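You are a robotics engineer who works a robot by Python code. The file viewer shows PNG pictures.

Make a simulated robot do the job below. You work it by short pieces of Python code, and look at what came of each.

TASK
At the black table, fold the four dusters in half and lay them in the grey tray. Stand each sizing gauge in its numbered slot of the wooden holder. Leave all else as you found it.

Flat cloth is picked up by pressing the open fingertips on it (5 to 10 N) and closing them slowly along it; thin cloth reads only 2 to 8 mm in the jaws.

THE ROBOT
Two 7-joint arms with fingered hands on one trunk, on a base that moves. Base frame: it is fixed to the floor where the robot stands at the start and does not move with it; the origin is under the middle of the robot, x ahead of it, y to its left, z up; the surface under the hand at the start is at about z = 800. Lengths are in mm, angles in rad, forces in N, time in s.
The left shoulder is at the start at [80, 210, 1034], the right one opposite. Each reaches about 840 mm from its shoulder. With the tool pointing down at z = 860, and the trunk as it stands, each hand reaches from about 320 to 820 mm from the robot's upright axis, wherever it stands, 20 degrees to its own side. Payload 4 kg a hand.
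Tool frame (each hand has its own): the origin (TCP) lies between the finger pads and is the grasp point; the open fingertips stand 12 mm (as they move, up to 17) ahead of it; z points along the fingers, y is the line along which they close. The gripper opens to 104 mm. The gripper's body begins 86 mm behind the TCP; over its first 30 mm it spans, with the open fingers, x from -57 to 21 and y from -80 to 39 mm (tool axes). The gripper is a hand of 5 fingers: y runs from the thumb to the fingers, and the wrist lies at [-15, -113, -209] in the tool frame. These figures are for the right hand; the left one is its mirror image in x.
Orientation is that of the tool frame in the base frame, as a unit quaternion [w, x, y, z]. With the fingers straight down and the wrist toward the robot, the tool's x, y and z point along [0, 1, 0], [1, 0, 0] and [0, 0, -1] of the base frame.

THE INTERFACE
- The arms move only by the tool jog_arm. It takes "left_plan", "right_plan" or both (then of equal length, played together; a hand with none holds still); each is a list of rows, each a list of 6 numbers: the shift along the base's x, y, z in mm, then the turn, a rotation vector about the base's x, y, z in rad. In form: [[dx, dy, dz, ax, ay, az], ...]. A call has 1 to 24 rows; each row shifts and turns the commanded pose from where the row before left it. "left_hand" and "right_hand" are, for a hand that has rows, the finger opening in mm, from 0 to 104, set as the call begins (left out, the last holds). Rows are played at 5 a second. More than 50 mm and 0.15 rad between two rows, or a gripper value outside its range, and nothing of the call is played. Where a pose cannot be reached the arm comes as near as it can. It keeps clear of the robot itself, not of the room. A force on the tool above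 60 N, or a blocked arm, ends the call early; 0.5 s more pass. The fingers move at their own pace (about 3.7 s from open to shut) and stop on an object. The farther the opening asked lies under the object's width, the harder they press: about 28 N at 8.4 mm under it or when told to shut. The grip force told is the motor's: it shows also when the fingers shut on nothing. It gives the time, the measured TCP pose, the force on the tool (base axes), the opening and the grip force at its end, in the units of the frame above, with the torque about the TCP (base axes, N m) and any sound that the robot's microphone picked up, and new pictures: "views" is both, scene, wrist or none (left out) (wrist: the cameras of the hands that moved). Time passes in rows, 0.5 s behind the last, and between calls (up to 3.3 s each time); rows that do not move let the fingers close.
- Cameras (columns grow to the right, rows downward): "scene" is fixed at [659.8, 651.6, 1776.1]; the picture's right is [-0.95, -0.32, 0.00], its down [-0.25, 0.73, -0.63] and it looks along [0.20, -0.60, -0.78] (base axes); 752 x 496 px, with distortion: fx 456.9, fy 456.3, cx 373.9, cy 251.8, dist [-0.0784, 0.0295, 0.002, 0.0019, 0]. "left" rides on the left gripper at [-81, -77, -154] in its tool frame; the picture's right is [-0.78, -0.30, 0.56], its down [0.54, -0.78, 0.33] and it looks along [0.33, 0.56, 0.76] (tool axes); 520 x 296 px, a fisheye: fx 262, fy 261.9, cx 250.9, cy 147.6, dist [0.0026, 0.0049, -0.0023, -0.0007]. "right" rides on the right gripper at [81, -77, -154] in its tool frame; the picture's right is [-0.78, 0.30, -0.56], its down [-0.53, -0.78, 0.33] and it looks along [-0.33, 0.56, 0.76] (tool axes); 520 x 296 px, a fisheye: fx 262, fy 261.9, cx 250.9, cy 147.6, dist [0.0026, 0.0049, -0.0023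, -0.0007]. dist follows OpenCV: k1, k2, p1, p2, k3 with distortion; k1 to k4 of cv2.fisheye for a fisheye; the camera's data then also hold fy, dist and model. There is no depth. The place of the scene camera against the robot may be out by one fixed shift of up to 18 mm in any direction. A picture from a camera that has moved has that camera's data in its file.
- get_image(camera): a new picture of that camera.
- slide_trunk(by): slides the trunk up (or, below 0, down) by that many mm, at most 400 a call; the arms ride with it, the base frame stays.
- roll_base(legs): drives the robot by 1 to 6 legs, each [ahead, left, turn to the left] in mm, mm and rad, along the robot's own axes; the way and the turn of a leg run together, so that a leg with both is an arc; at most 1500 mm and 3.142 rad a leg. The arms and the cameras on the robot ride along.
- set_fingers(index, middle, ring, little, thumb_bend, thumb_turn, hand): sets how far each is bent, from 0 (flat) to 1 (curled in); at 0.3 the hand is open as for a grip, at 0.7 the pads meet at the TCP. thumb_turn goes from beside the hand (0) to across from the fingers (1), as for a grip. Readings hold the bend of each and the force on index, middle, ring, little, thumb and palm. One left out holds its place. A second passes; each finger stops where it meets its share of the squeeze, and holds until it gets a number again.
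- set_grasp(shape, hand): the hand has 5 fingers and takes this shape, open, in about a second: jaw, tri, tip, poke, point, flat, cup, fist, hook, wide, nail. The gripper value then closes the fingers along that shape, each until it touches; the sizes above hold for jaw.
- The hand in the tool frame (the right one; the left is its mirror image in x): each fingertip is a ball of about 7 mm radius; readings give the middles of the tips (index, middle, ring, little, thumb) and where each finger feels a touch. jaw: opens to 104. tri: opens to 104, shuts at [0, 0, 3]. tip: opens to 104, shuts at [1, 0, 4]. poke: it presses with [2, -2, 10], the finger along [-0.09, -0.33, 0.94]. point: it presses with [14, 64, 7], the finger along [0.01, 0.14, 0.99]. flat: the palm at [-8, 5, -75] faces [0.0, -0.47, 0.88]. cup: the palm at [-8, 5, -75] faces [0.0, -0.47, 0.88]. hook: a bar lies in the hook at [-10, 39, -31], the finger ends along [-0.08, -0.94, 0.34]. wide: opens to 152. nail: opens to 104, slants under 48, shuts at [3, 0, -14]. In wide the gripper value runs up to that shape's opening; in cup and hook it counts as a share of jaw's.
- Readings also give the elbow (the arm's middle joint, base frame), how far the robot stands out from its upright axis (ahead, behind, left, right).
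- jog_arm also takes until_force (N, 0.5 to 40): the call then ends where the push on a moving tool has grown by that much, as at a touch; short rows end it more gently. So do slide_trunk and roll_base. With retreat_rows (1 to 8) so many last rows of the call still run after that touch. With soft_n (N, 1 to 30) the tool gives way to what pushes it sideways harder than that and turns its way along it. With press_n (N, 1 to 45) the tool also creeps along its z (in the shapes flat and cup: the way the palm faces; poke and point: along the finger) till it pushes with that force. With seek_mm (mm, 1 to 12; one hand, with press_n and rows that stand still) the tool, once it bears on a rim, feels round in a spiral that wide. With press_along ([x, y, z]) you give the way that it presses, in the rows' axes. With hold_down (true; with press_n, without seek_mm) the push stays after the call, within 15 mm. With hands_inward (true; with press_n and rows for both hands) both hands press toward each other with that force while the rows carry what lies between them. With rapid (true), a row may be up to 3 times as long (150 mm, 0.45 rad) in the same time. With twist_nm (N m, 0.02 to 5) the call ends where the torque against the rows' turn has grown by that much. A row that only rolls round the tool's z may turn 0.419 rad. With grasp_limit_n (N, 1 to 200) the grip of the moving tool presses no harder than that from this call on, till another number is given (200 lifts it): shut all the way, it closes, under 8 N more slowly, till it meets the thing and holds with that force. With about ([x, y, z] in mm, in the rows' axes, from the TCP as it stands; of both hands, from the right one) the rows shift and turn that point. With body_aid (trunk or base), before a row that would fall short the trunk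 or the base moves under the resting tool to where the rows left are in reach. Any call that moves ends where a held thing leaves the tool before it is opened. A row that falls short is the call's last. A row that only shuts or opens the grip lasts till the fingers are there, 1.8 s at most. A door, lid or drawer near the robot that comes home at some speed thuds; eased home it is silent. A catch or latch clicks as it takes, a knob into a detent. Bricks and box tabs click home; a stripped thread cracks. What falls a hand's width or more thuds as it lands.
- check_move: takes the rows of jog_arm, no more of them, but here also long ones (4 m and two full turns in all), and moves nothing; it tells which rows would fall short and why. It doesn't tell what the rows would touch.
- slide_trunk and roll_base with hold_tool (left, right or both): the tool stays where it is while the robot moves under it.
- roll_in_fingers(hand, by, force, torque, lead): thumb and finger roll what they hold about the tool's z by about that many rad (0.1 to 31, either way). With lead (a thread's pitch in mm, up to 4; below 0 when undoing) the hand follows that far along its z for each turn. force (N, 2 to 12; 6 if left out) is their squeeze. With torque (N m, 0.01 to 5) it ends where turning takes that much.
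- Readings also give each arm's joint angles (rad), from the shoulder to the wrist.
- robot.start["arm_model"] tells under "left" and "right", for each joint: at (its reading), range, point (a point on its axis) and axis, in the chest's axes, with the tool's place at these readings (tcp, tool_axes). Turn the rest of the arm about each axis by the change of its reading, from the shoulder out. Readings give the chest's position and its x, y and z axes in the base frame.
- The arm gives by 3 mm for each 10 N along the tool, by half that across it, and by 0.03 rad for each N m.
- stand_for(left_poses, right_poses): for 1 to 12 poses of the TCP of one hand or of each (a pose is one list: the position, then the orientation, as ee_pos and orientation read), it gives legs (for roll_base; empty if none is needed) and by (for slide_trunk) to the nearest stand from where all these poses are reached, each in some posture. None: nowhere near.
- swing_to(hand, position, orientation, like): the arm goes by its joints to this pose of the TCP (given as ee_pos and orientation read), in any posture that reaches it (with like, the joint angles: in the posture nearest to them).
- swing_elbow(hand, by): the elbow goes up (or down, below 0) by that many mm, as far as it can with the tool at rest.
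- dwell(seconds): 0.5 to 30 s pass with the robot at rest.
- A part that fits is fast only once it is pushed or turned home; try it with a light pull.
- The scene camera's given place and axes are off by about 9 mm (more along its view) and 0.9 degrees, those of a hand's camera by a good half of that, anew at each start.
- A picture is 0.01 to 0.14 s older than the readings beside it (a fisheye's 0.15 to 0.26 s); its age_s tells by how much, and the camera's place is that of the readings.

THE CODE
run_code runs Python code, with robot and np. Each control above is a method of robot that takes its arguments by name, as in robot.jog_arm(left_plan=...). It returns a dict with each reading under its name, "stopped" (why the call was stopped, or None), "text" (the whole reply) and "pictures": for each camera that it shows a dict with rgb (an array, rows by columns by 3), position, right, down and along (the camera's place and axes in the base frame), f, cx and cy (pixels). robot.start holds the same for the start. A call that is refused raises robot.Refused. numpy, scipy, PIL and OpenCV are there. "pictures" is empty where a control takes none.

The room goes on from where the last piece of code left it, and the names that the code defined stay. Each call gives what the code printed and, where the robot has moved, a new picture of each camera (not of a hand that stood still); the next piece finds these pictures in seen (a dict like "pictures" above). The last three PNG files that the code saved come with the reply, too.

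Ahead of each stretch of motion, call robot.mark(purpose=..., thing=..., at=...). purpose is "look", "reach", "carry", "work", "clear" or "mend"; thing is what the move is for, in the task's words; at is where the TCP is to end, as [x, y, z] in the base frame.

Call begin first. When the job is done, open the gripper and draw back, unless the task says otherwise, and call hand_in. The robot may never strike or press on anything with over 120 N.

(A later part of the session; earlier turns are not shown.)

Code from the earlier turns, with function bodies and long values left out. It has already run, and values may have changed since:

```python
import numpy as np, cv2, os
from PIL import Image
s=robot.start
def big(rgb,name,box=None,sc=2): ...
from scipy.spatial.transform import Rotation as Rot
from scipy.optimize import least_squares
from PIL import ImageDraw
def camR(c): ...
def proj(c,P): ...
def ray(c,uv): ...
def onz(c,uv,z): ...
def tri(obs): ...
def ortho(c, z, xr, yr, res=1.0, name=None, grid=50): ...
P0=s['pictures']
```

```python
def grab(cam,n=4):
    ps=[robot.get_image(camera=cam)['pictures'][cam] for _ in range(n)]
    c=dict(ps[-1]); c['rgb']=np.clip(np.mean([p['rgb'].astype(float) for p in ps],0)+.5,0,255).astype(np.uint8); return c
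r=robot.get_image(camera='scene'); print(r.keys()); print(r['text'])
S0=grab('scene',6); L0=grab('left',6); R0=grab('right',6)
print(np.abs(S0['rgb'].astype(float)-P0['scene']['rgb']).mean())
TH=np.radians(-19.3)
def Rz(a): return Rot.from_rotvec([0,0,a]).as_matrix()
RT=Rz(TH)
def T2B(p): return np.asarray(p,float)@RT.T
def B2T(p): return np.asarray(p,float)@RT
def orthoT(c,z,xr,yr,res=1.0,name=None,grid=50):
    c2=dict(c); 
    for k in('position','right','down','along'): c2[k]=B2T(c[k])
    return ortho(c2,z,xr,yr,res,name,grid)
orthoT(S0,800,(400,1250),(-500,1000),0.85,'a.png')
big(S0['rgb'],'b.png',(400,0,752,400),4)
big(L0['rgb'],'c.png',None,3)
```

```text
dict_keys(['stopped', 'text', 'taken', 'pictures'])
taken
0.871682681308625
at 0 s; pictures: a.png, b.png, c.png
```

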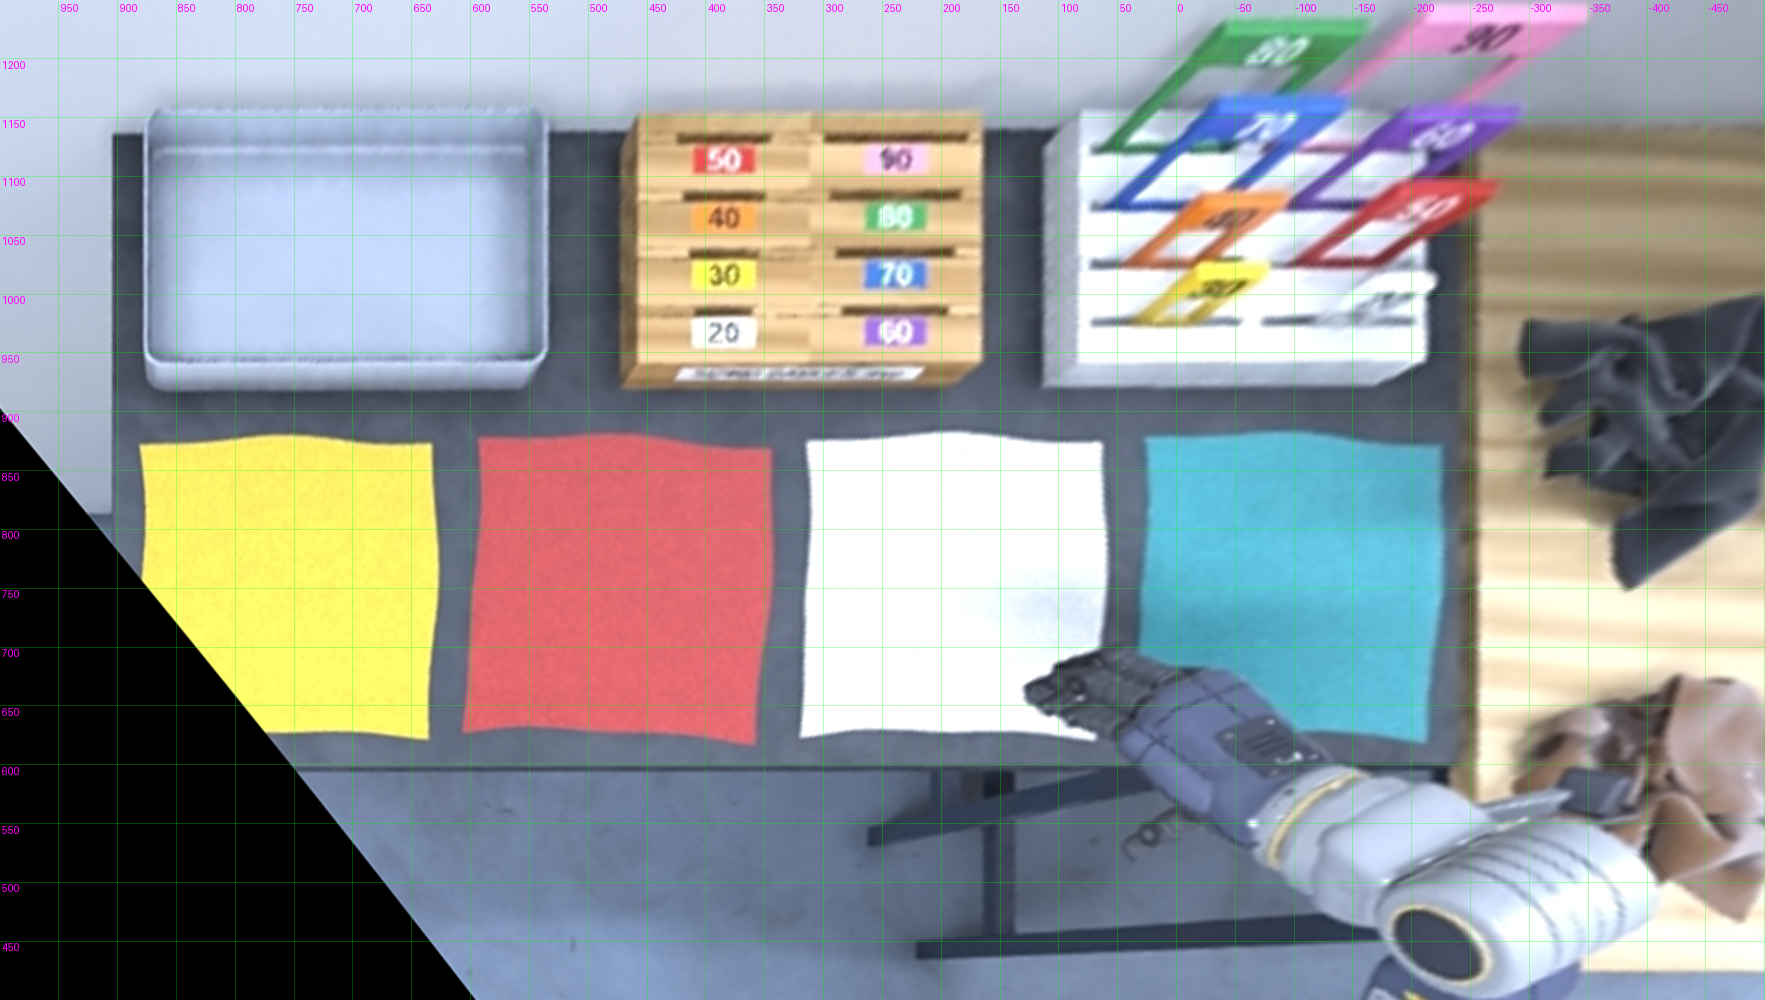

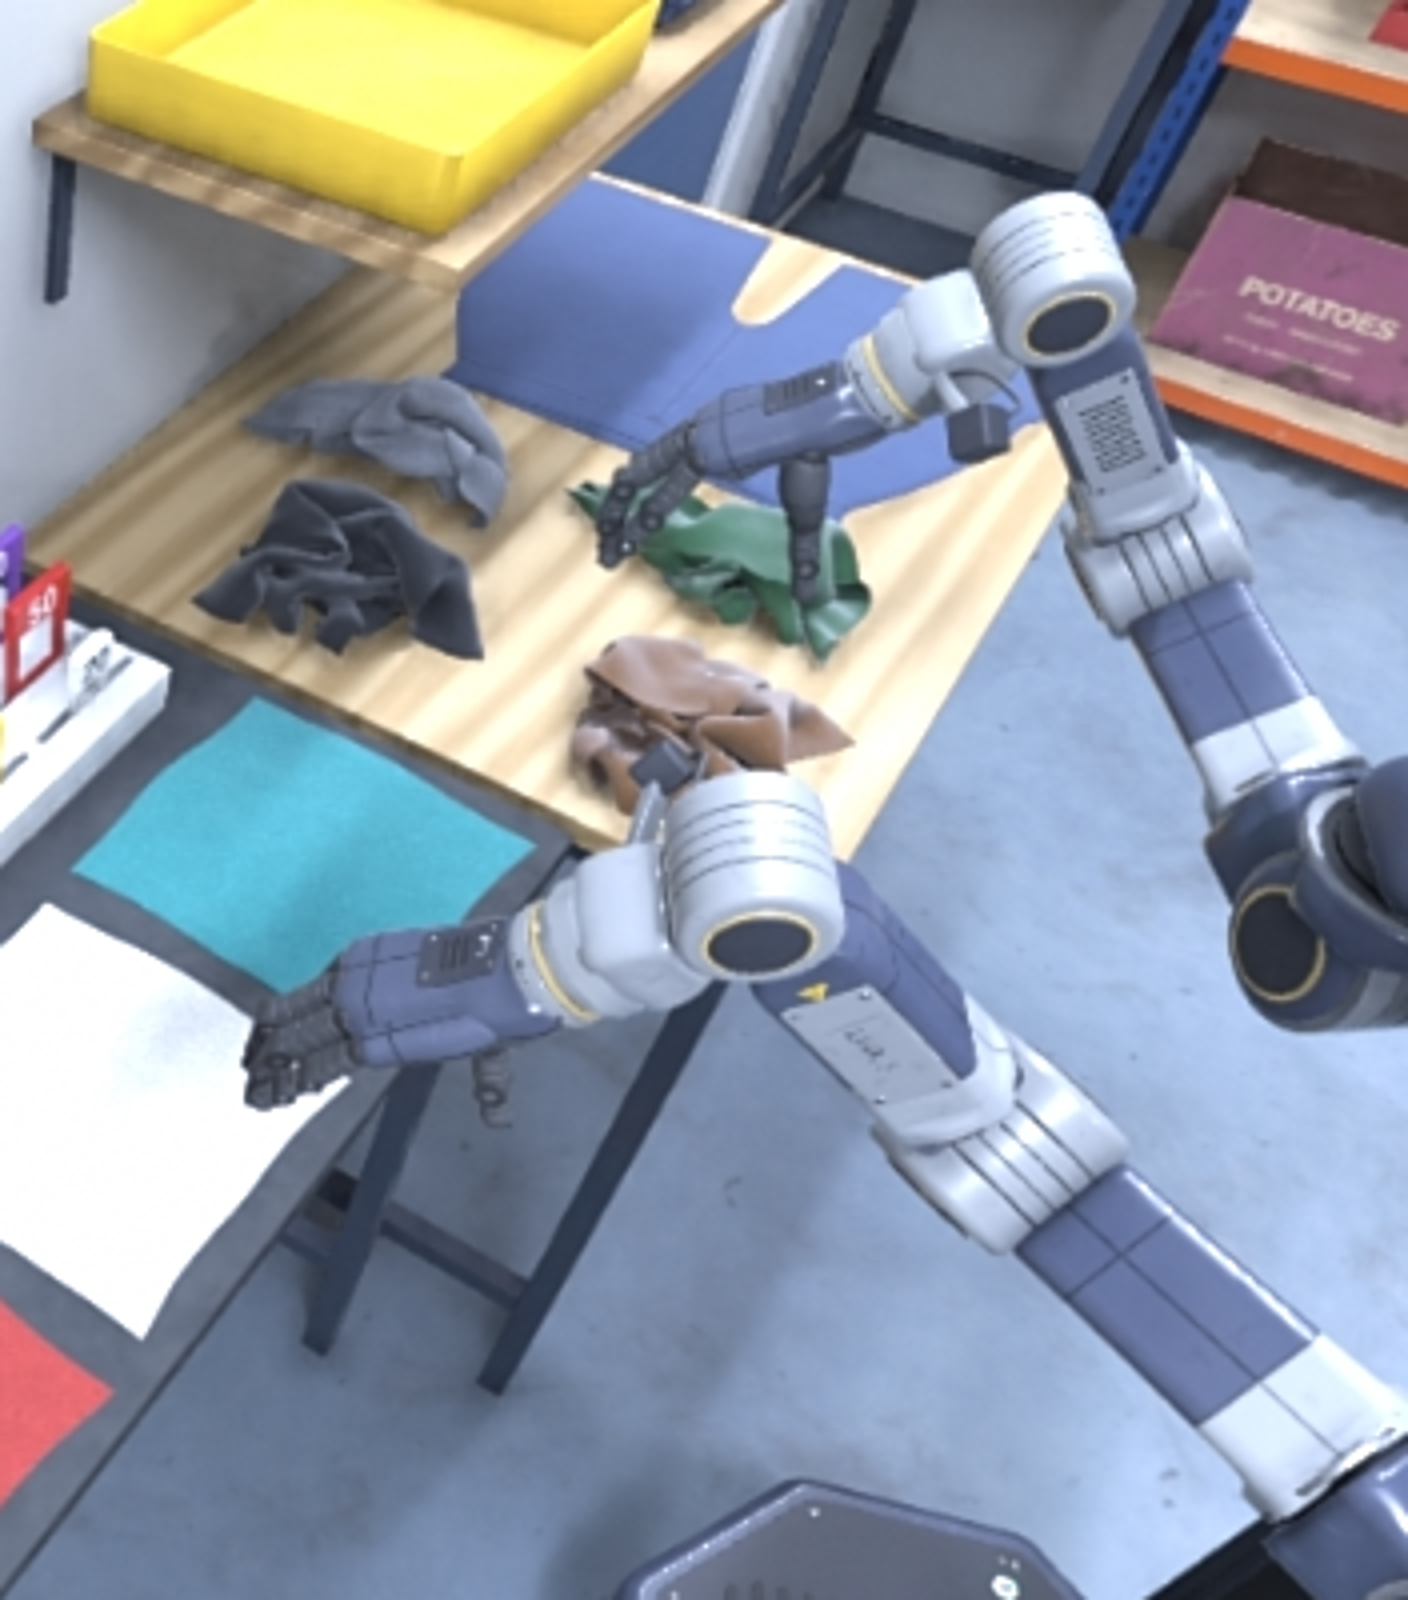

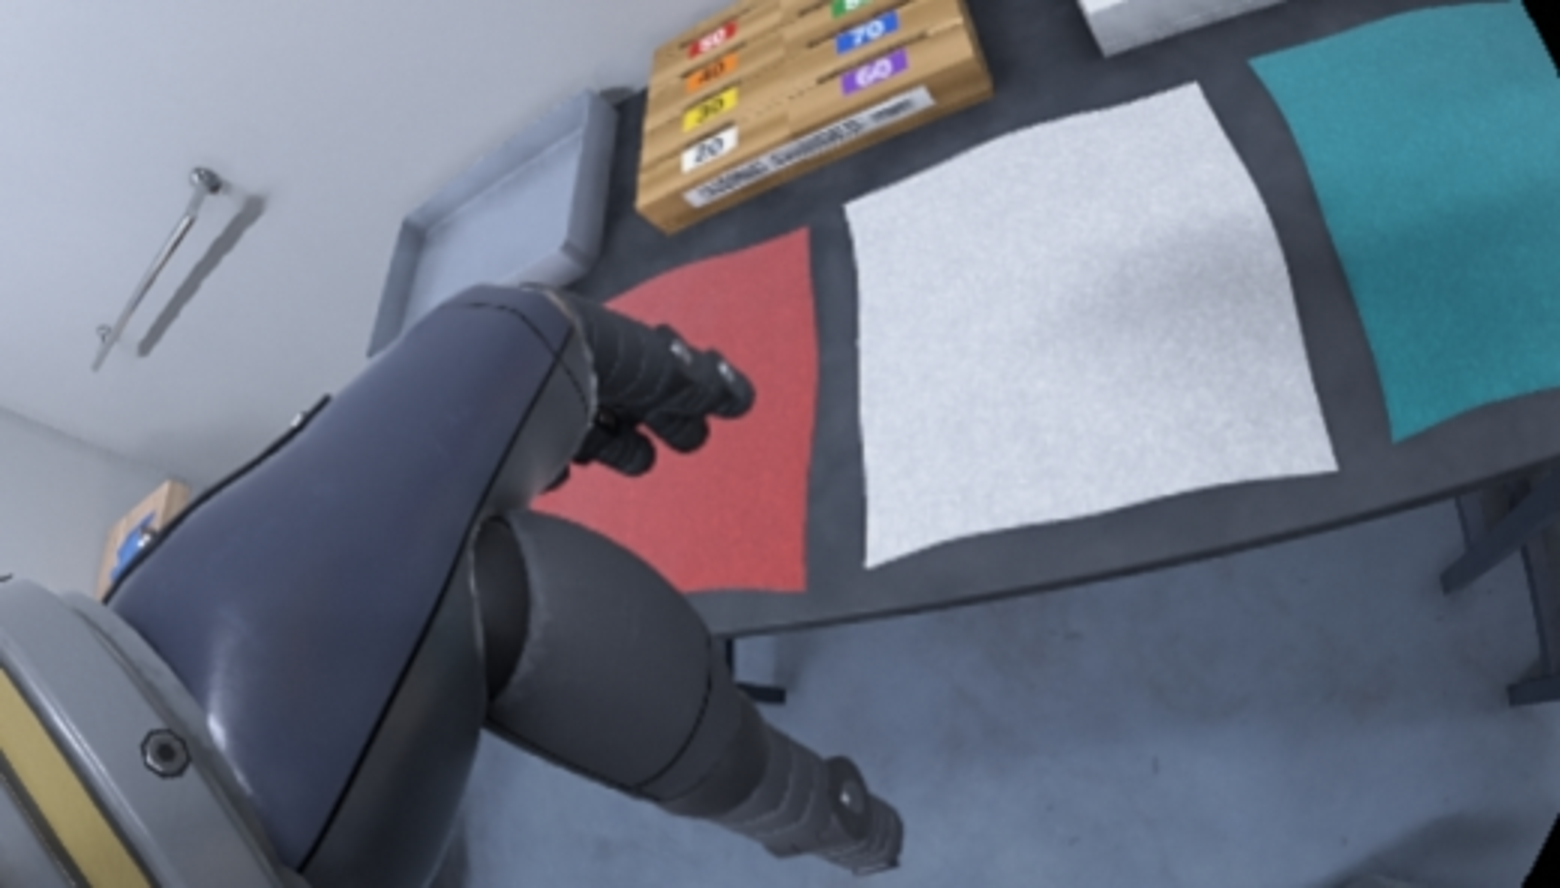

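```python
AM=s['arm_model']
def fk(side,q,full=False):
    m=AM[side]; R=np.eye(3); t=np.zeros(3); pts=[]
    for i in range(7):
        a=np.array(m['axis'][i],float); a/=np.linalg.norm(a); p=np.array(m['point'][i],float)
        pts.append(R@p+t)
        Ri=Rot.from_rotvec(a*(q[i]-m['at'][i])).as_matrix()
        t=R@(p-Ri@p)+t; R=R@Ri
    tcp=R@np.array(m['tcp'])+t; Rt=R@np.array(m['tool_axes']).T
    return (tcp,Rt,np.array(pts)) if full else (tcp,Rt)
for sd in('left','right'):
    t,R_,p=fk(sd,np.zeros(7),True); print(sd,np.round(t),np.round(R_,2),np.round(p),sep='\n')
    t,R_,p=fk(sd,[0.3,1.2,0.5,1.2,0.4,-1,0.2],True); print(np.round(t),np.round(p[3]))
def corners(c,mask):
    cs,_=cv2.findContours(mask.astype(np.uint8),cv2.RETR_EXTERNAL,cv2.CHAIN_APPROX_NONE); k=max(cs,key=cv2.contourArea)
    return cv2.approxPolyDP(k,6,True).reshape(-1,2)
big(S0['rgb'],'a.png',(340,160,560,350),7)
big(R0['rgb'],'b.png',(0,0,340,230),5)
orthoT(S0,200,(-400,700),(-500,700),1.0,'c.png')
print(robot.check_move(left_plan=[[0,100,0,0,0,0]]))
```

```text
left
[  44.  195. -835.]
[[ 0.   0.8 -0.6]
 [ 1.  -0.  -0. ]
 [-0.  -0.6 -0.8]]
[[  77.  212.   70.]
 [  77.  212.   -0.]
 [  77.  212.  -90.]
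 [  58.  211. -300.]
 [  78.  211. -396.]
 [  79.  211. -600.]
 [  79.  211. -670.]]
[706. 457.  68.] [ 341.  283. -124.]
right
[  44. -195. -835.]
[[-0.   0.8 -0.6]
 [ 1.  -0.  -0. ]
 [-0.  -0.6 -0.8]]
[[  77. -208.   71.]
 [  77. -208.    1.]
 [  77. -208.  -89.]
 [  58. -209. -299.]
 [  78. -209. -395.]
 [  79. -209. -599.]
 [  79. -209. -669.]]
[ 706. -454.   69.] [ 341. -280. -124.]
{'stopped': None, 'text': 'every row is in reach\nleft fingertips at the last pose, as now bent (base frame): [[659.0, 151.0, 1025.0], [660.0, 168.0, 1024.0], [661.0, 185.0, 1028.0], [658.0, 199.0, 1047.0], [542.0, 157.0, 1026.0]]', 'every row is in reach': '', 'left fingertips at the last pose, as now bent (base frame)': [[659.0, 151.0, 1025.0], [660.0, 168.0, 1024.0], [661.0, 185.0, 1028.0], [658.0, 199.0, 1047.0], [542.0, 157.0, 1026.0]], 'pictures': {}}
at 0 s; pictures: scene, a.png, b.png, c.png
```

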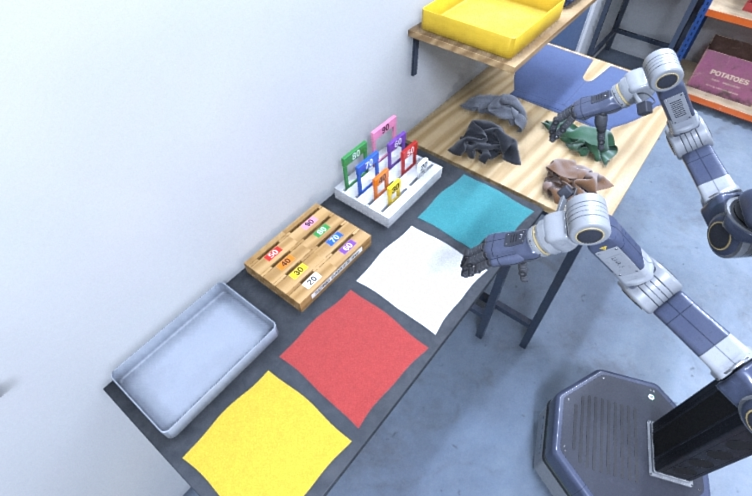

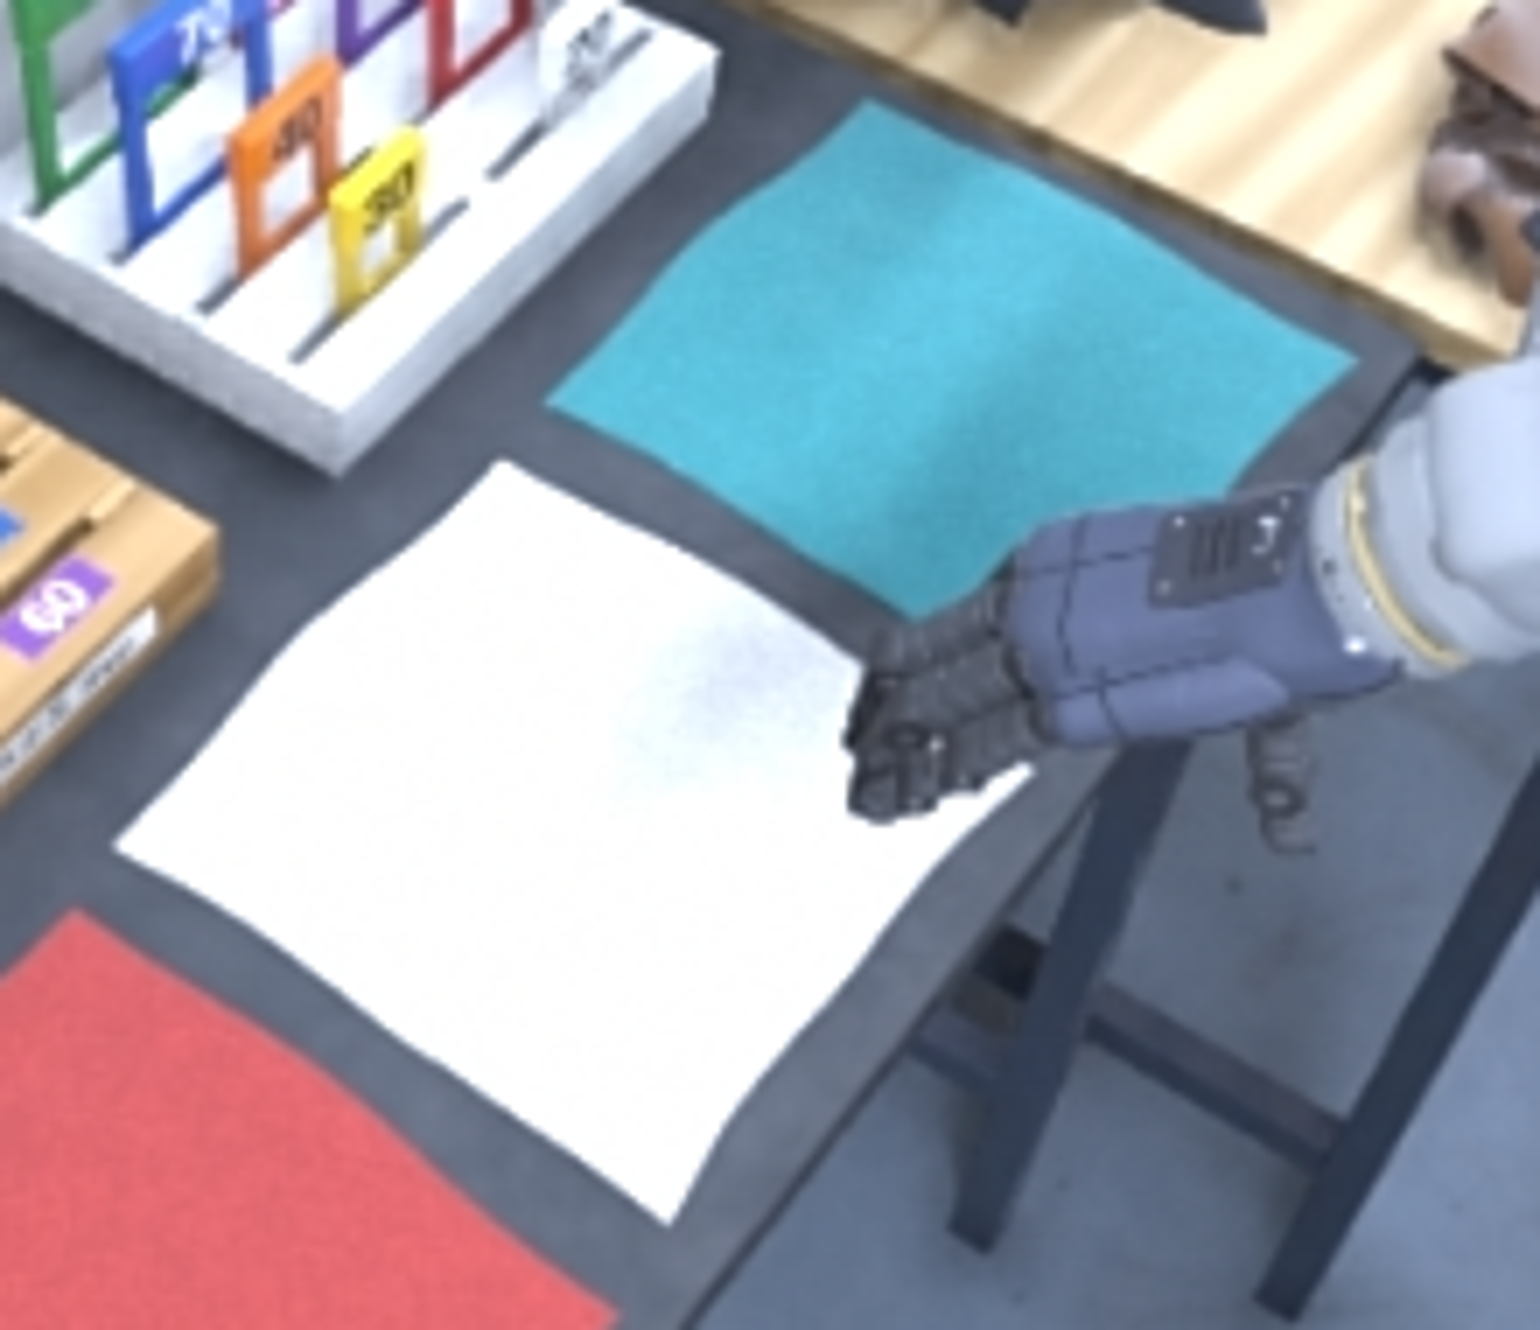

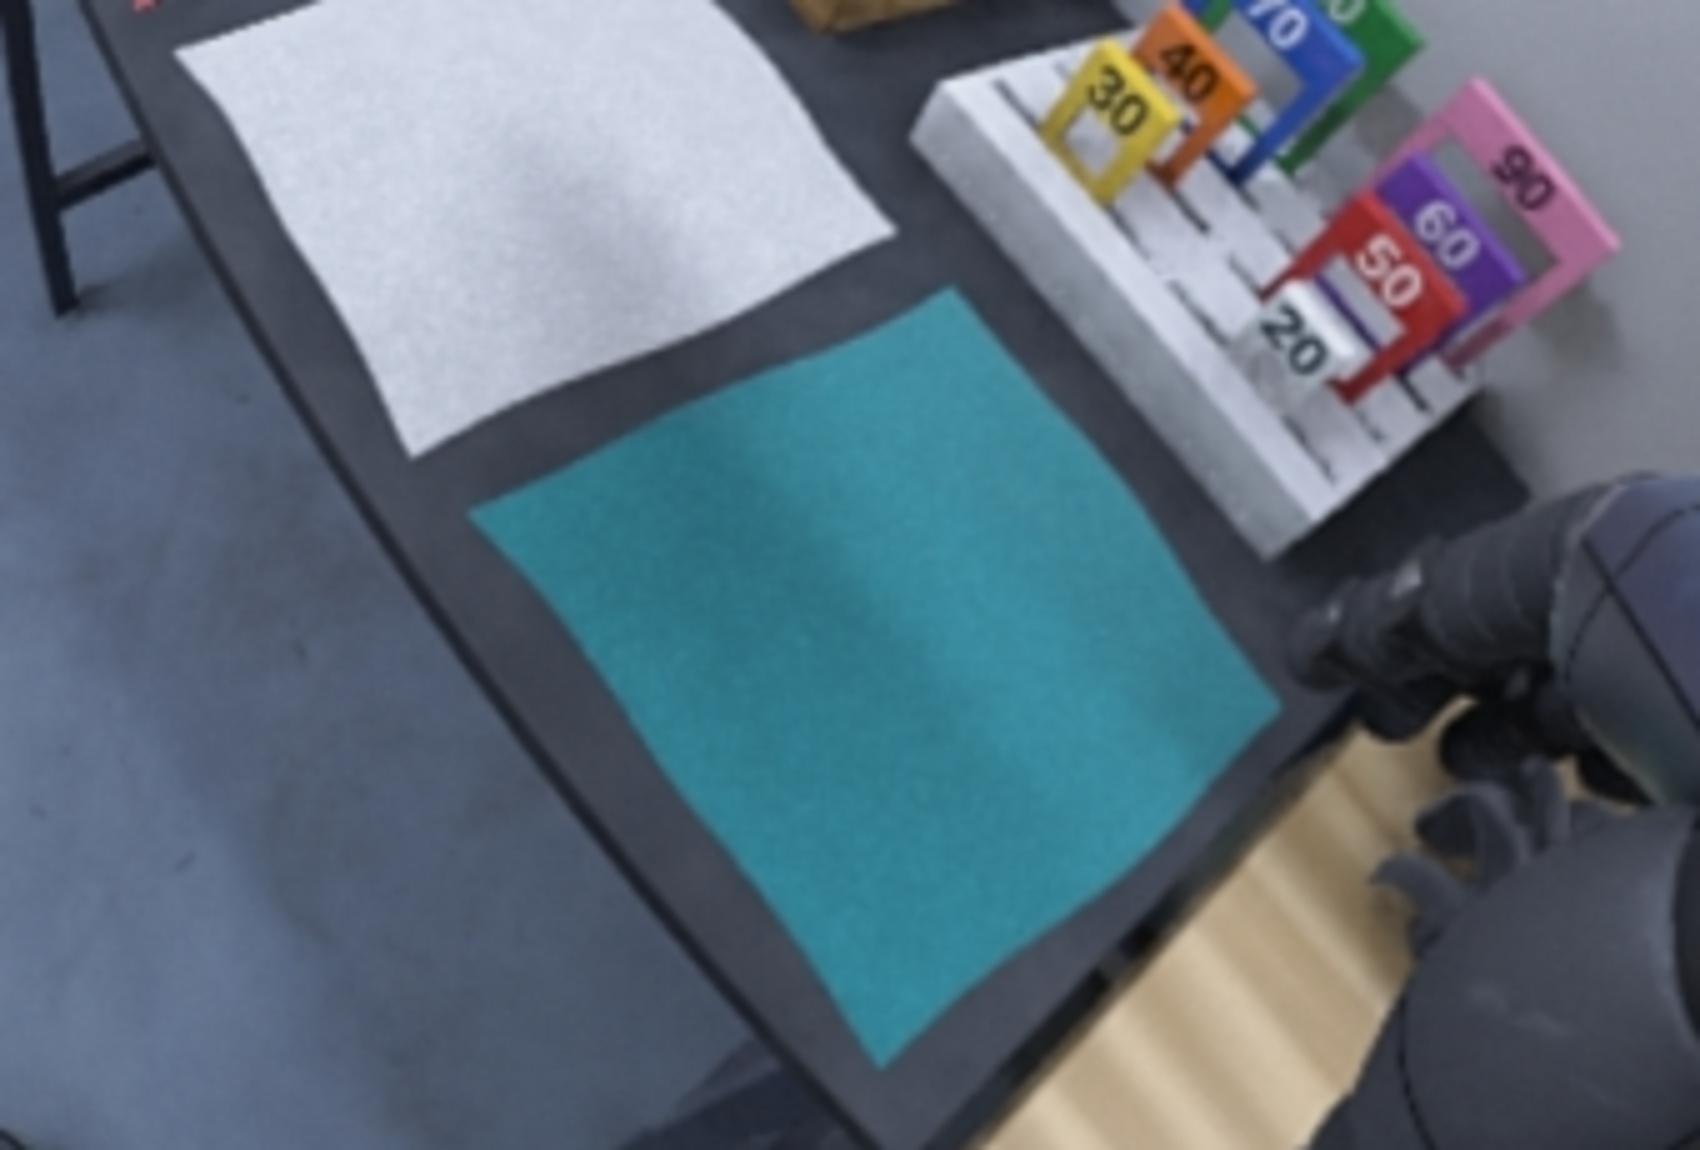

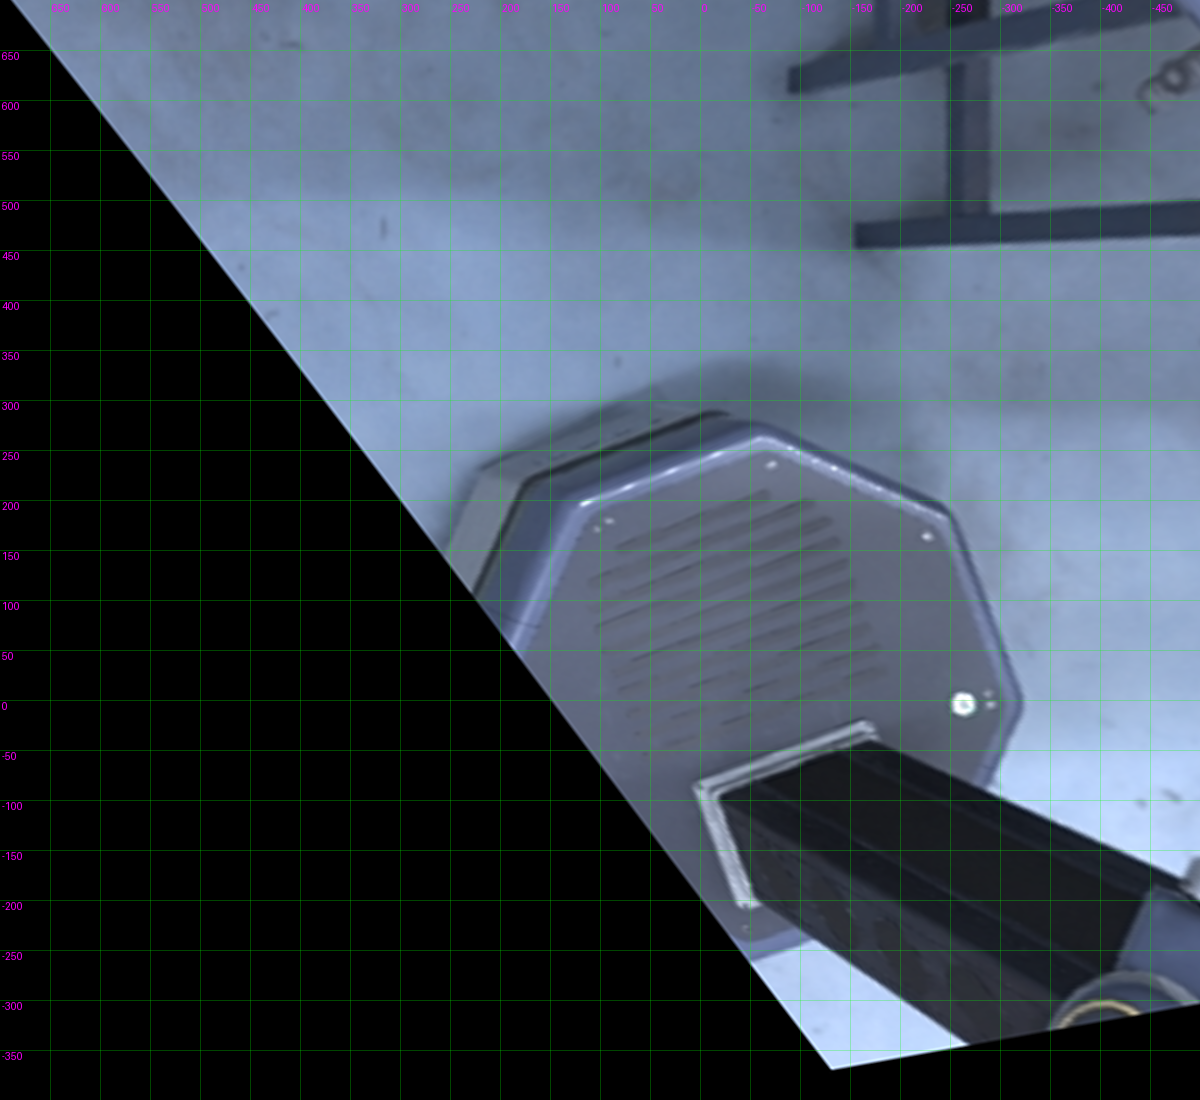

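```python
def px(p,sc,o=(0,0)): return np.array([(p[0]+.5)/sc-.5+o[0],(p[1]+.5)/sc-.5+o[1]])
sc_=dict(wRR=(502,459),wRL=(112,847),wFL=(669,1226),wFR=(1036,768),tRL=(545,403),tRR=(869,97),tFR=(1359,358),kFL=(337,478))
rr_=dict(wFL=(173,49),wFR=(412,460),wRR=(899,233),tFL=(467,513),tRL=(954,285),tRR=(1282,707),tFR=(882,1072),kFL=(909,136))
ll_=dict(wRL=(845,205),wRR=(1198,82),wFR=(1338,470),wFL=(866,569),tRL=(1248,60),tFL=(1394,443),kFL=(1106,56))
OBS=[('scene',S0,k,px(v,7,(340,160))) for k,v in sc_.items()]+[('right',R0,k,px(v,5)) for k,v in rr_.items()]+[('left',L0,k,px(v,3)) for k,v in ll_.items()]
def corr(c,d):
    # d: shift and turn in the camera's own axes
    R=camR(c); c2=dict(c); c2['position']=c['position']+np.asarray(d[:3])@R
    R2=Rot.from_rotvec(d[3:6]).as_matrix().T@R
    c2['right'],c2['down'],c2['along']=R2; return c2
names=sorted({o[2] for o in OBS})
def res(x):
    D={'scene':x[0:6],'left':x[6:12],'right':x[12:18]}; z=x[18]; P=x[19:].reshape(-1,2); out=[]
    for cam,c,k,uv in OBS:
        p=np.r_[P[names.index(k)],z-(2 if k[0]=='k' else 0)]
        out+=list((proj(corr(c,D[cam]),p)[0]-uv)/0.4)
    out+=list(x[0:3]/8)+list(x[3:6]/0.009)+list(x[6:9]/3)+list(x[9:12]/0.005)+list(x[12:15]/3)+list(x[15:18]/0.005)
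    return np.array(out)
x0=np.r_[np.zeros(18),800,np.concatenate([onz([o for o in OBS if o[2]==k][0][1],[o for o in OBS if o[2]==k][0][3],800)[0,:2] for k in names])]
f=least_squares(res,x0,x_scale='jac'); x=f.x
print(np.round(x[:18].reshape(3,6),4),x[18],np.sqrt(np.mean(f.fun**2)))
print('sd z',np.sqrt(np.linalg.inv(f.jac.T@f.jac)[18,18]))
for k,p in zip(names,x[19:].reshape(-1,2)): print(k,np.round(B2T(np.r_[p,x[18]]),1))
CAL={'scene':x[0:6],'left':x[6:12],'right':x[12:18]}
orthoT(corr(S0,CAL['scene']),x[18],(550,1200),(-300,950),0.7,'a.png')
```

```text
[[ 1.4506e+00  7.7160e-01  4.1961e+00 -4.9000e-03  7.2000e-03  1.0900e-02]
 [ 2.8730e-01 -4.4460e-01  3.3910e+00 -5.6000e-03 -3.1000e-03 -2.6000e-03]
 [ 1.3850e+00  7.2670e-01 -3.4043e+00  2.1000e-03  4.1000e-03  8.0000e-04]] 805.4983636500333 0.5007234756229457
sd z 4.163623898501794
kFL [904.2 117.8 805.5]
tFL [611.8  47.9 805.5]
tFR [ 600.7 -198.9  805.5]
tRL [859.9  33.4 805.5]
tRR [ 848.3 -211.7  805.5]
wFL [612.  326.  805.5]
wFR [606.5  78.6 805.5]
wRL [860.6 317.5 805.5]
wRR [855.4  70.1 805.5]
at 0 s; pictures: a.png
```

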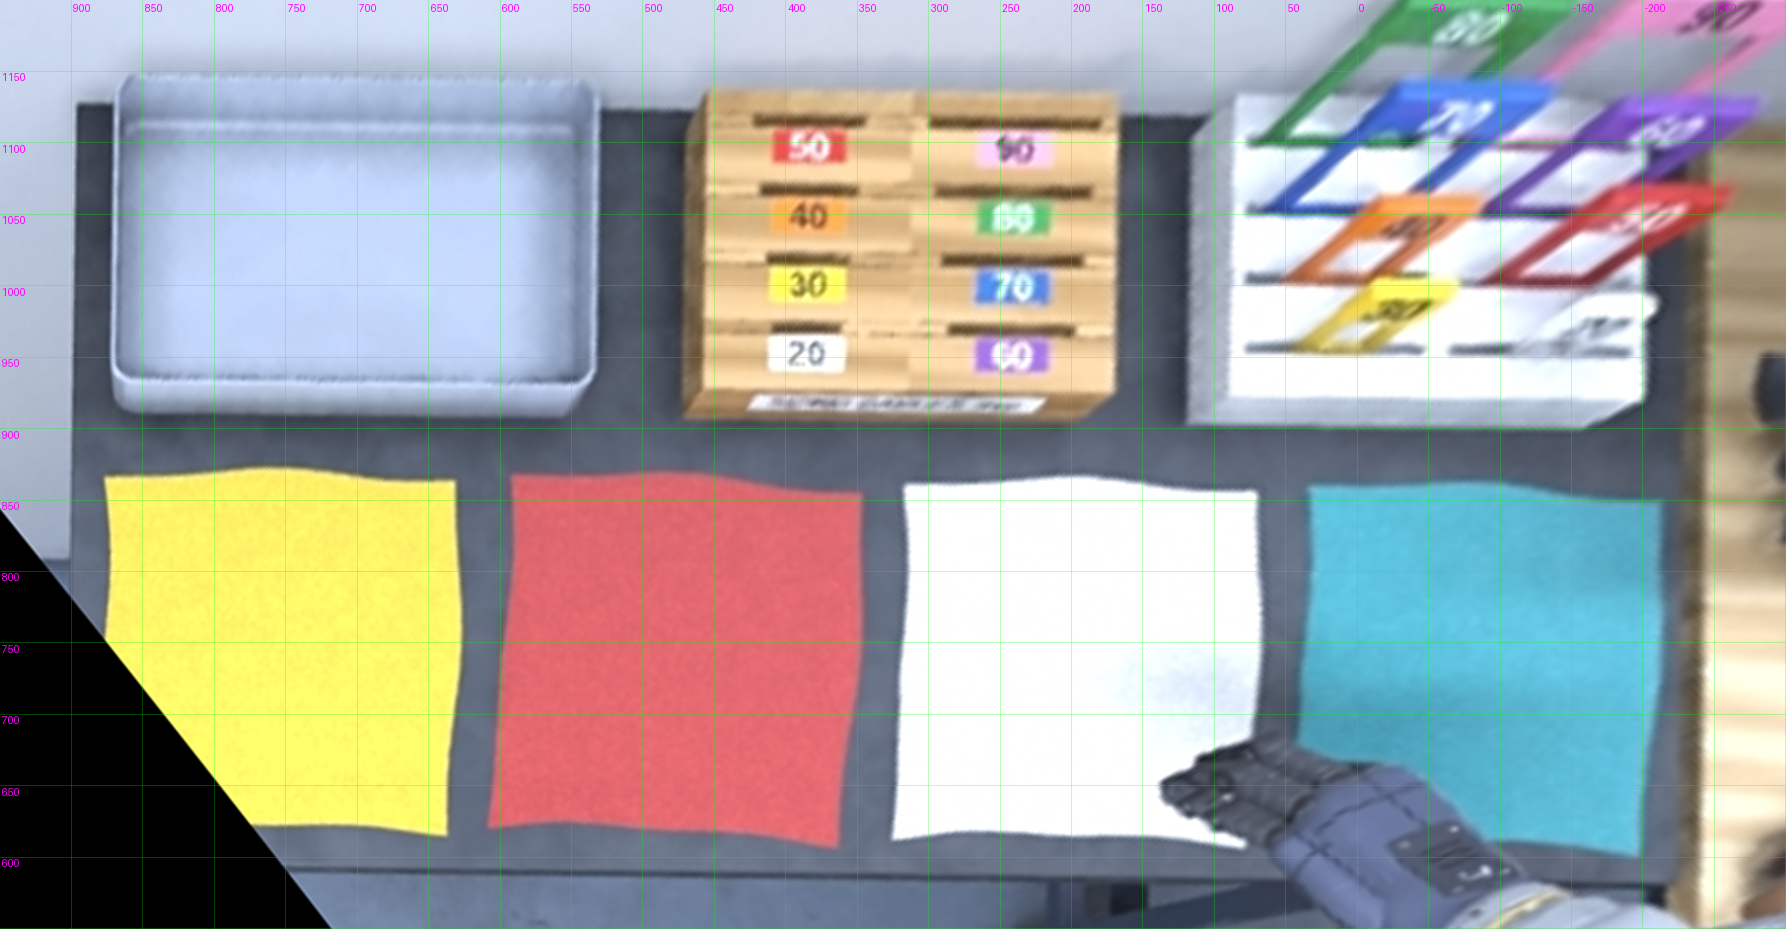

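```python
TH=np.radians(-20.0); RT=Rz(TH)
print('far leg',B2T(onz(corr(R0,CAL['right']),px((64,314),5),0)), 'near legs',B2T(onz(corr(S0,CAL['scene']),[px((985,1250),7,(340,160)),px((1285,1318),7,(340,160))],0)))
PT={k:B2T(np.r_[p,x[18]]) for k,p in zip(names,x[19:].reshape(-1,2))}
for k in PT: print(k,np.round(PT[k],1))
DOWN=np.array([[0,1,0],[1,0,0],[0,0,-1]],float).T
def ori(tilt=0,yaw=0,roll=0):
    # in the table frame; tilt>0: fingers point toward the wall; roll>0: about +u
    return Rz(np.radians(yaw))@Rot.from_rotvec([np.radians(roll),0,0]).as_matrix()@Rot.from_rotvec([0,-np.radians(tilt),0]).as_matrix()@DOWN
RNG=np.array(AM['left']['range'])
def ik(side,p,R,q0,ez=None,w=0.5):
    def f(q):
        t,Rt,pts=fk(side,q,True)
        o=list(t-p)+list(300*Rot.from_matrix(Rt@R.T).as_rotvec())+list(w*(q-q0))
        if ez is not None: o.append(0.3*(pts[3][2]-ez))
        return np.array(o)
    r=least_squares(f,np.clip(q0,RNG[:,0]+.03,RNG[:,1]-.03),bounds=(RNG[:,0]+.02,RNG[:,1]-.02))
    t,Rt,pts=fk(side,r.x,True)
    return r.x,np.linalg.norm(t-p),pts[3]
qn=np.array([0.5,1.2,-0.8,1.4,1.0,-1.2,0.3])
for p in([510,45,-134],[510,45,-219],[510,155,-219],[400,100,-219],[400,100,-70],[740,100,-219],[620,100,-100]):
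    for ez in(-160,-100,-40):
        q,e,el=ik('left',np.array(p,float),DOWN,qn,ez); print(p,ez,np.round(q,2),round(e,1),np.round(el))
```

```text
far leg [[617.04256005 875.95214939   0.        ]] near legs [[ 618.98771862 -191.54547085    0.        ]
 [ 448.95575334 -263.85471841    0.        ]]
kFL [902.7 128.8 805.5]
tFL [611.2  55.4 805.5]
tFR [ 603.1 -191.6  805.5]
tRL [859.4  43.9 805.5]
tRR [ 850.8 -201.4  805.5]
wFL [608.  333.4 805.5]
wFR [605.5  86.  805.5]
wRL [856.6 328.  805.5]
wRR [854.5  80.5 805.5]
[510, 45, -134] -160 [ 0.11  1.1  -0.75  1.72  0.4  -1.99  0.79] 2.0 [ 335.  255. -149.]
[510, 45, -134] -100 [ 0.26  1.27 -0.98  1.72  0.65 -1.89  0.98] 0.0 [ 347.  299. -100.]
[510, 45, -134] -40 [ 0.36  1.46 -1.19  1.72  0.88 -1.74  1.15] 0.0 [349. 334. -40.]
[510, 45, -219] -160 [ 0.31  1.04 -1.11  1.75  0.46 -1.75  0.97] 0.0 [ 313.  307. -160.]
[510, 45, -219] -100 [ 0.4   1.25 -1.33  1.75  0.67 -1.63  1.16] 0.0 [ 331.  339. -100.]
[510, 45, -219] -40 [ 0.43  1.44 -1.5   1.75  0.83 -1.49  1.31] 0.0 [339. 354. -40.]
[510, 155, -219] -160 [ 0.71  1.03 -1.17  1.88  0.61 -1.64  0.79] 0.0 [ 258.  391. -160.]
[510, 155, -219] -100 [ 0.78  1.24 -1.36  1.88  0.77 -1.5   0.96] 0.0 [ 265.  425. -100.]
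[510, 155, -219] -40 [ 0.81  1.44 -1.52  1.88  0.9  -1.35  1.1 ] 0.0 [268. 440. -40.]
[400, 100, -219] -160 [ 0.62  1.02 -1.33  2.22  0.56 -1.89  1.16] 0.0 [ 272.  375. -160.]
[400, 100, -219] -100 [ 0.67  1.24 -1.45  2.22  0.71 -1.77  1.34] 0.0 [ 288.  402. -100.]
[400, 100, -219] -40 [ 0.68  1.44 -1.56  2.22  0.83 -1.63  1.49] 0.0 [296. 414. -40.]
[400, 100, -70] -160 [ 0.57  1.49 -0.94  2.11  1.13 -1.99  1.22] 16.1 [320. 386. -35.]
[400, 100, -70] -100 [ 0.56  1.55 -0.95  2.1   1.17 -1.99  1.26] 10.2 [322. 385. -19.]
[400, 100, -70] -40 [ 0.56  1.6  -0.97  2.09  1.21 -1.99  1.3 ] 4.5 [323. 384.  -3.]
[740, 100, -219] -160 [-0.17  1.2  -0.    0.68 -0.11 -1.24  0.18] 3.9 [ 346.  164. -125.]
[740, 100, -219] -100 [-0.    1.28 -0.59  0.63  0.36 -1.21  0.36] 0.0 [ 361.  222. -100.]
[740, 100, -219] -40 [ 0.13  1.45 -1.27  0.63  0.95 -1.08  0.54] 0.0 [370. 268. -40.]
[620, 100, -100] -160 [-0.22  1.15 -0.    1.31 -0.14 -1.83  0.14] 1.7 [ 337.  153. -139.]
[620, 100, -100] -100 [ 0.16  1.28 -0.64  1.3   0.46 -1.77  0.53] 0.0 [ 355.  269. -100.]
[620, 100, -100] -40 [ 0.34  1.47 -1.02  1.3   0.82 -1.61  0.73] 0.0 [353. 326. -40.]
at 0 s; pictures: none, as the robot has not moved
```

```python
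from scipy.spatial.transform import Slerp
ST=dict(s)
def upd(r,show=True):
    ST.update({k:v for k,v in r.items() if k not in('pictures',)})
    if show: rep(r)
    return r
def q2R(q): return Rot.from_quat([q[1],q[2],q[3],q[0]]).as_matrix()
def R2q(R):
    q=Rot.from_matrix(R).as_quat(); return [float(q[3]),float(q[0]),float(q[1]),float(q[2])]
def pose(h): return B2T(ST[h+'_ee_pos']), RT.T@q2R(ST[h+'_orientation'])
def base(): 
    b=ST['robot x, y, heading']; p=B2T([b[0],b[1],0]); return p[0],p[1],b[2]-TH
def rep(r):
    print('t',r.get('clock'),'stopped:',r.get('stopped'),'base',np.round(base(),3), *[f'{k}={v}' for k,v in r.items() if 'sound' in k or 'hear' in k])
    for h in('left','right'):
        if h+'_ee_pos' in r:
            p,R=pose(h)
            print(' ',h,np.round(p,1),'rot',np.round(np.degrees(Rot.from_matrix(R@DOWN.T).as_rotvec()),1),'F',np.round(B2T(ST[h+'_ft_force']),1),'gap',ST[h+'_finger_gap'],'grip',ST[h+'_grip_force'],'ff',ST[h+'_finger forces'],'q',np.round(ST[h+'_joint angles'],2),'elb',np.round(B2T(ST[h+'_elbow'])))
def dense(h,wps,rnd,start=None):
    p0,R0_=start or pose(h); P=[p0]; Rs=[R0_]
    for w in wps:
        P.append(np.array(w[0],float)); Rs.append(w[1] if w[1] is not None else Rs[-1])
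    return np.array(P),Rs
def plan(W,v=40,w=0.12,rnd=25,ease=True,n=None,start=None):
    # W: {hand:[(pos,R),...]} in the table frame; returns rows per hand
    D={h:dense(h,wp,rnd,None if start is None else start[h]) for h,wp in W.items()}
    m=len(next(iter(D.values()))[0])-1
    L=np.zeros(m)
    for P,Rs in D.values():
        for i in range(m): L[i]=max(L[i],np.linalg.norm(P[i+1]-P[i]),v/w*Rot.from_matrix(Rs[i+1]@Rs[i].T).magnitude(),1e-3)
    S=np.r_[0,np.cumsum(L)]
    if n is None: n=max(1,int(np.ceil(S[-1]/v))+(2 if ease and S[-1]>25 else 0))
    wt=np.ones(n)
    if ease and n>=3:
        wt[0]=.4; wt[-1]=.3
        if n>=6: wt[1]=.8; wt[-2]=.65
    ss=np.r_[0,np.cumsum(wt)]/wt.sum()*S[-1]
    out={}
    for h,(P,Rs) in D.items():
        sl=Slerp(S,Rot.from_matrix(np.array(Rs)))
        def at(t):
            rr=min(rnd,t,S[-1]-t); tt=t+np.linspace(-1,1,21)*max(rr,0)
            return np.array([np.interp(tt,S,P[:,k]).mean() for k in range(3)])
        pp=np.array([at(t) for t in ss]); rr=sl(np.clip(ss,0,S[-1]))
        out[h]=[[float(a) for a in np.r_[T2B(pp[i+1]-pp[i]),T2B((rr[i+1]*rr[i].inv()).as_rotvec())]] for i in range(n)]
    return out
def go(W,v=40,w=0.12,rnd=25,ease=True,n=None,check=False,hold=0,show=True,**kw):
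    pl=plan(W,v,w,rnd,ease,n); a={h+'_plan':r+[[0]*6]*hold for h,r in pl.items()}
    if check: 
        t=robot.check_move(**a)['text']; print(len(next(iter(a.values()))),'rows:',t.split('\n')[0] if t.startswith('every') else t); return
    return upd(robot.jog_arm(**a,**kw),show)
def mark(purpose,thing,atT): robot.mark(purpose=purpose,thing=thing,at=[float(a) for a in np.round(T2B(atT))])
def drive(u,v,hd=0.0,**kw):
    # one leg to a stand given in the table frame (the leg is an arc if it turns)
    bu,bv,bh=base(); d=Rz(-bh)@np.array([u-bu,v-bv,0]); a=hd-bh
    if abs(a)>1e-3: d=Rz(-a/2)@d*(a/2)/np.sin(a/2)
    return upd(robot.roll_base(legs=[[float(d[0]),float(d[1]),float(a)]],**kw))
mark('reach','teal duster',[734,27,930])
r=upd(robot.slide_trunk(by=120,hold_tool='both'))
print(r['text'])
```

```text
t 2.4 stopped: None base [-2.725 -0.992  0.348]
  left [ 546.8  257.9 1026.8] rot [ 0.1  0.2 20. ] F [-0.9  1.4  1. ] gap 103.8 grip 0.1 ff [0.0, 0.1, 0.0, 0.0, 0.0, 0.0] q [-0.84  1.3   0.85  1.38 -0.92 -1.55 -0.23] elb [ 249.   77. 1059.]
  right [ 564.2 -180.9 1082.6] rot [ 0.1  0.2 20. ] F [ 1.9 -0.9  0.5] gap 103.8 grip 0.1 ff [0.1, 0.0, 0.0, 0.0, 0.0, 0.1] q [ 1.28  1.46 -0.9   1.77  1.32 -1.65  0.36] elb [ 313. -417. 1106.]
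clock: 2.4
left_ee_pos: [602.0, 55.3, 1026.8]
left_orientation: [-0.002, 0.707, 0.707, 0.0]
left_ft_force: [-0.4, 1.6, 1.0]
left_wrist_torque: [-0.2, 0.03, -0.11]
left_finger_gap: 103.8
left_grip_force: 0.1
left_shape: jaw
left_bend: [0.3, 0.3, 0.3, 0.3, 0.3, 0.97]
left_finger forces: [0.0, 0.1, 0.0, 0.0, 0.0, 0.0]
left_fingertips: [[-6.9, 57.8, 2.5], [11.1, 59.8, 3.3], [28.0, 60.7, 0.1], [43.7, 56.9, -18.7], [-0.2, -59.1, 2.0]]
left_joint angles: [-0.84, 1.302, 0.853, 1.379, -0.918, -1.553, -0.234]
left_elbow: [260.0, -13.0, 1059.0]
right_ee_pos: [468.3, -363.0, 1082.6]
right_orientation: [-0.002, 0.707, 0.707, 0.0]
right_ft_force: [1.5, -1.5, 0.5]
right_wrist_torque: [0.25, 0.2, 0.16]
right_finger_gap: 103.8
right_grip_force: 0.1
right_shape: jaw
right_bend: [0.3, 0.3, 0.3, 0.3, 0.3, 0.97]
right_finger forces: [0.1, 0.0, 0.0, 0.0, 0.0, 0.1]
right_fingertips: [[5.3, 57.4, 4.0], [-11.0, 59.3, 3.8], [-28.5, 58.3, -0.2], [-42.7, 56.7, -18.9], [-0.2, -58.9, 2.4]]
right_joint angles: [1.276, 1.463, -0.901, 1.768, 1.319, -1.651, 0.358]
right_elbow: [151.0, -499.0, 1106.0]
trunk travel left (down, up): [-529.0, 311.0]
robot x, y, heading: [-2.9, 0.0, -0.001]
stands out: [680.0, 270.0, 300.0, 570.0]
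chest position: [3.1, -2.0, 1150.9]
chest axes: [[1.0, 0.0001, -0.0026], [-0.0001, 1.0, 0.0017], [0.0026, -0.0017, 1.0]]
at 2 s; pictures: scene
```

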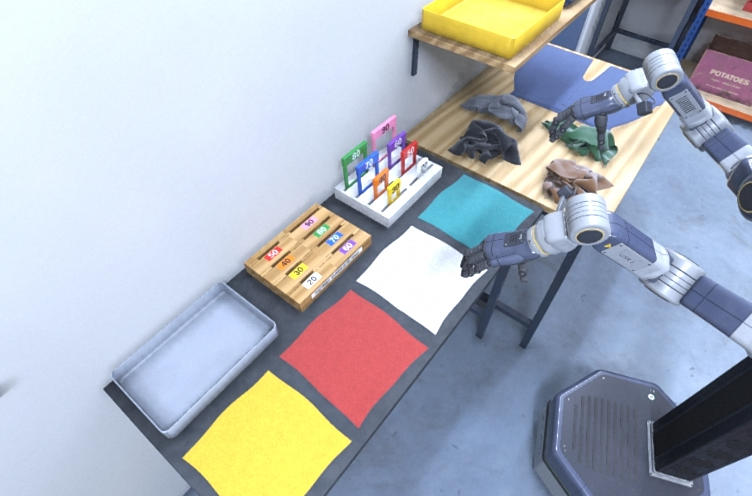

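```python
pL=np.array([505,70,960.]); RL=ori(yaw=-7)
q,e,el=ik('left',pL-np.array([3,-2,1151]),RL,qn,-120); print(q,e,el)
r=upd(robot.swing_to(hand='left',position=[float(a) for a in pL],orientation=R2q(RL),like=[float(a) for a in q]))
r=drive(220,-30,0)
```

```text
[ 0.4842702   1.1835868  -1.17769751  1.8330605   0.70268857 -1.66890418
  0.91648322] 0.0011343955084395531 [ 312.26285912  355.71392841 -120.00254334]
t 7.0 stopped: None base [-2.725 -0.992  0.348]
  left [450.8 238.7 959.8] rot [-0.   0.2 12.9] F [-0.8  0.9  1.2] gap 103.8 grip 0.1 ff [0.0, 0.1, 0.0, 0.1, 0.0, 0.1] q [ 0.5   1.19 -1.2   1.84  0.71 -1.66  0.93] elb [ 173.  444. 1037.]
  right [ 564.  -180.8 1083.2] rot [ 0.1  0.2 20. ] F [ 2.7 -0.6  0.8] gap 103.8 grip 0.1 ff [0.1, 0.1, 0.1, 0.0, 0.1, 0.1] q [ 1.28  1.45 -0.91  1.77  1.31 -1.65  0.35] elb [ 311. -417. 1107.]
t 9.4 stopped: None base [ 2.24354e+02 -2.66750e+01  2.00000e-03]
  left [731.2  40.6 959.9] rot [-0.   0.2 -7.1] F [-0.5  1.9  0. ] gap 103.8 grip 0.2 ff [0.0, 0.0, 0.0, 0.1, 0.1, 0.0] q [ 0.5   1.19 -1.2   1.84  0.71 -1.66  0.93] elb [ 540.  329. 1037.]
  right [ 694.1 -392.  1083.4] rot [0.1 0.2 0. ] F [ 0.2 -0.9  2.6] gap 103.8 grip 0.1 ff [0.0, 0.0, 0.0, 0.0, 0.1, 0.0] q [ 1.28  1.45 -0.91  1.77  1.31 -1.65  0.35] elb [ 376. -528. 1107.]
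at 9 s; pictures: scene, right, left
```

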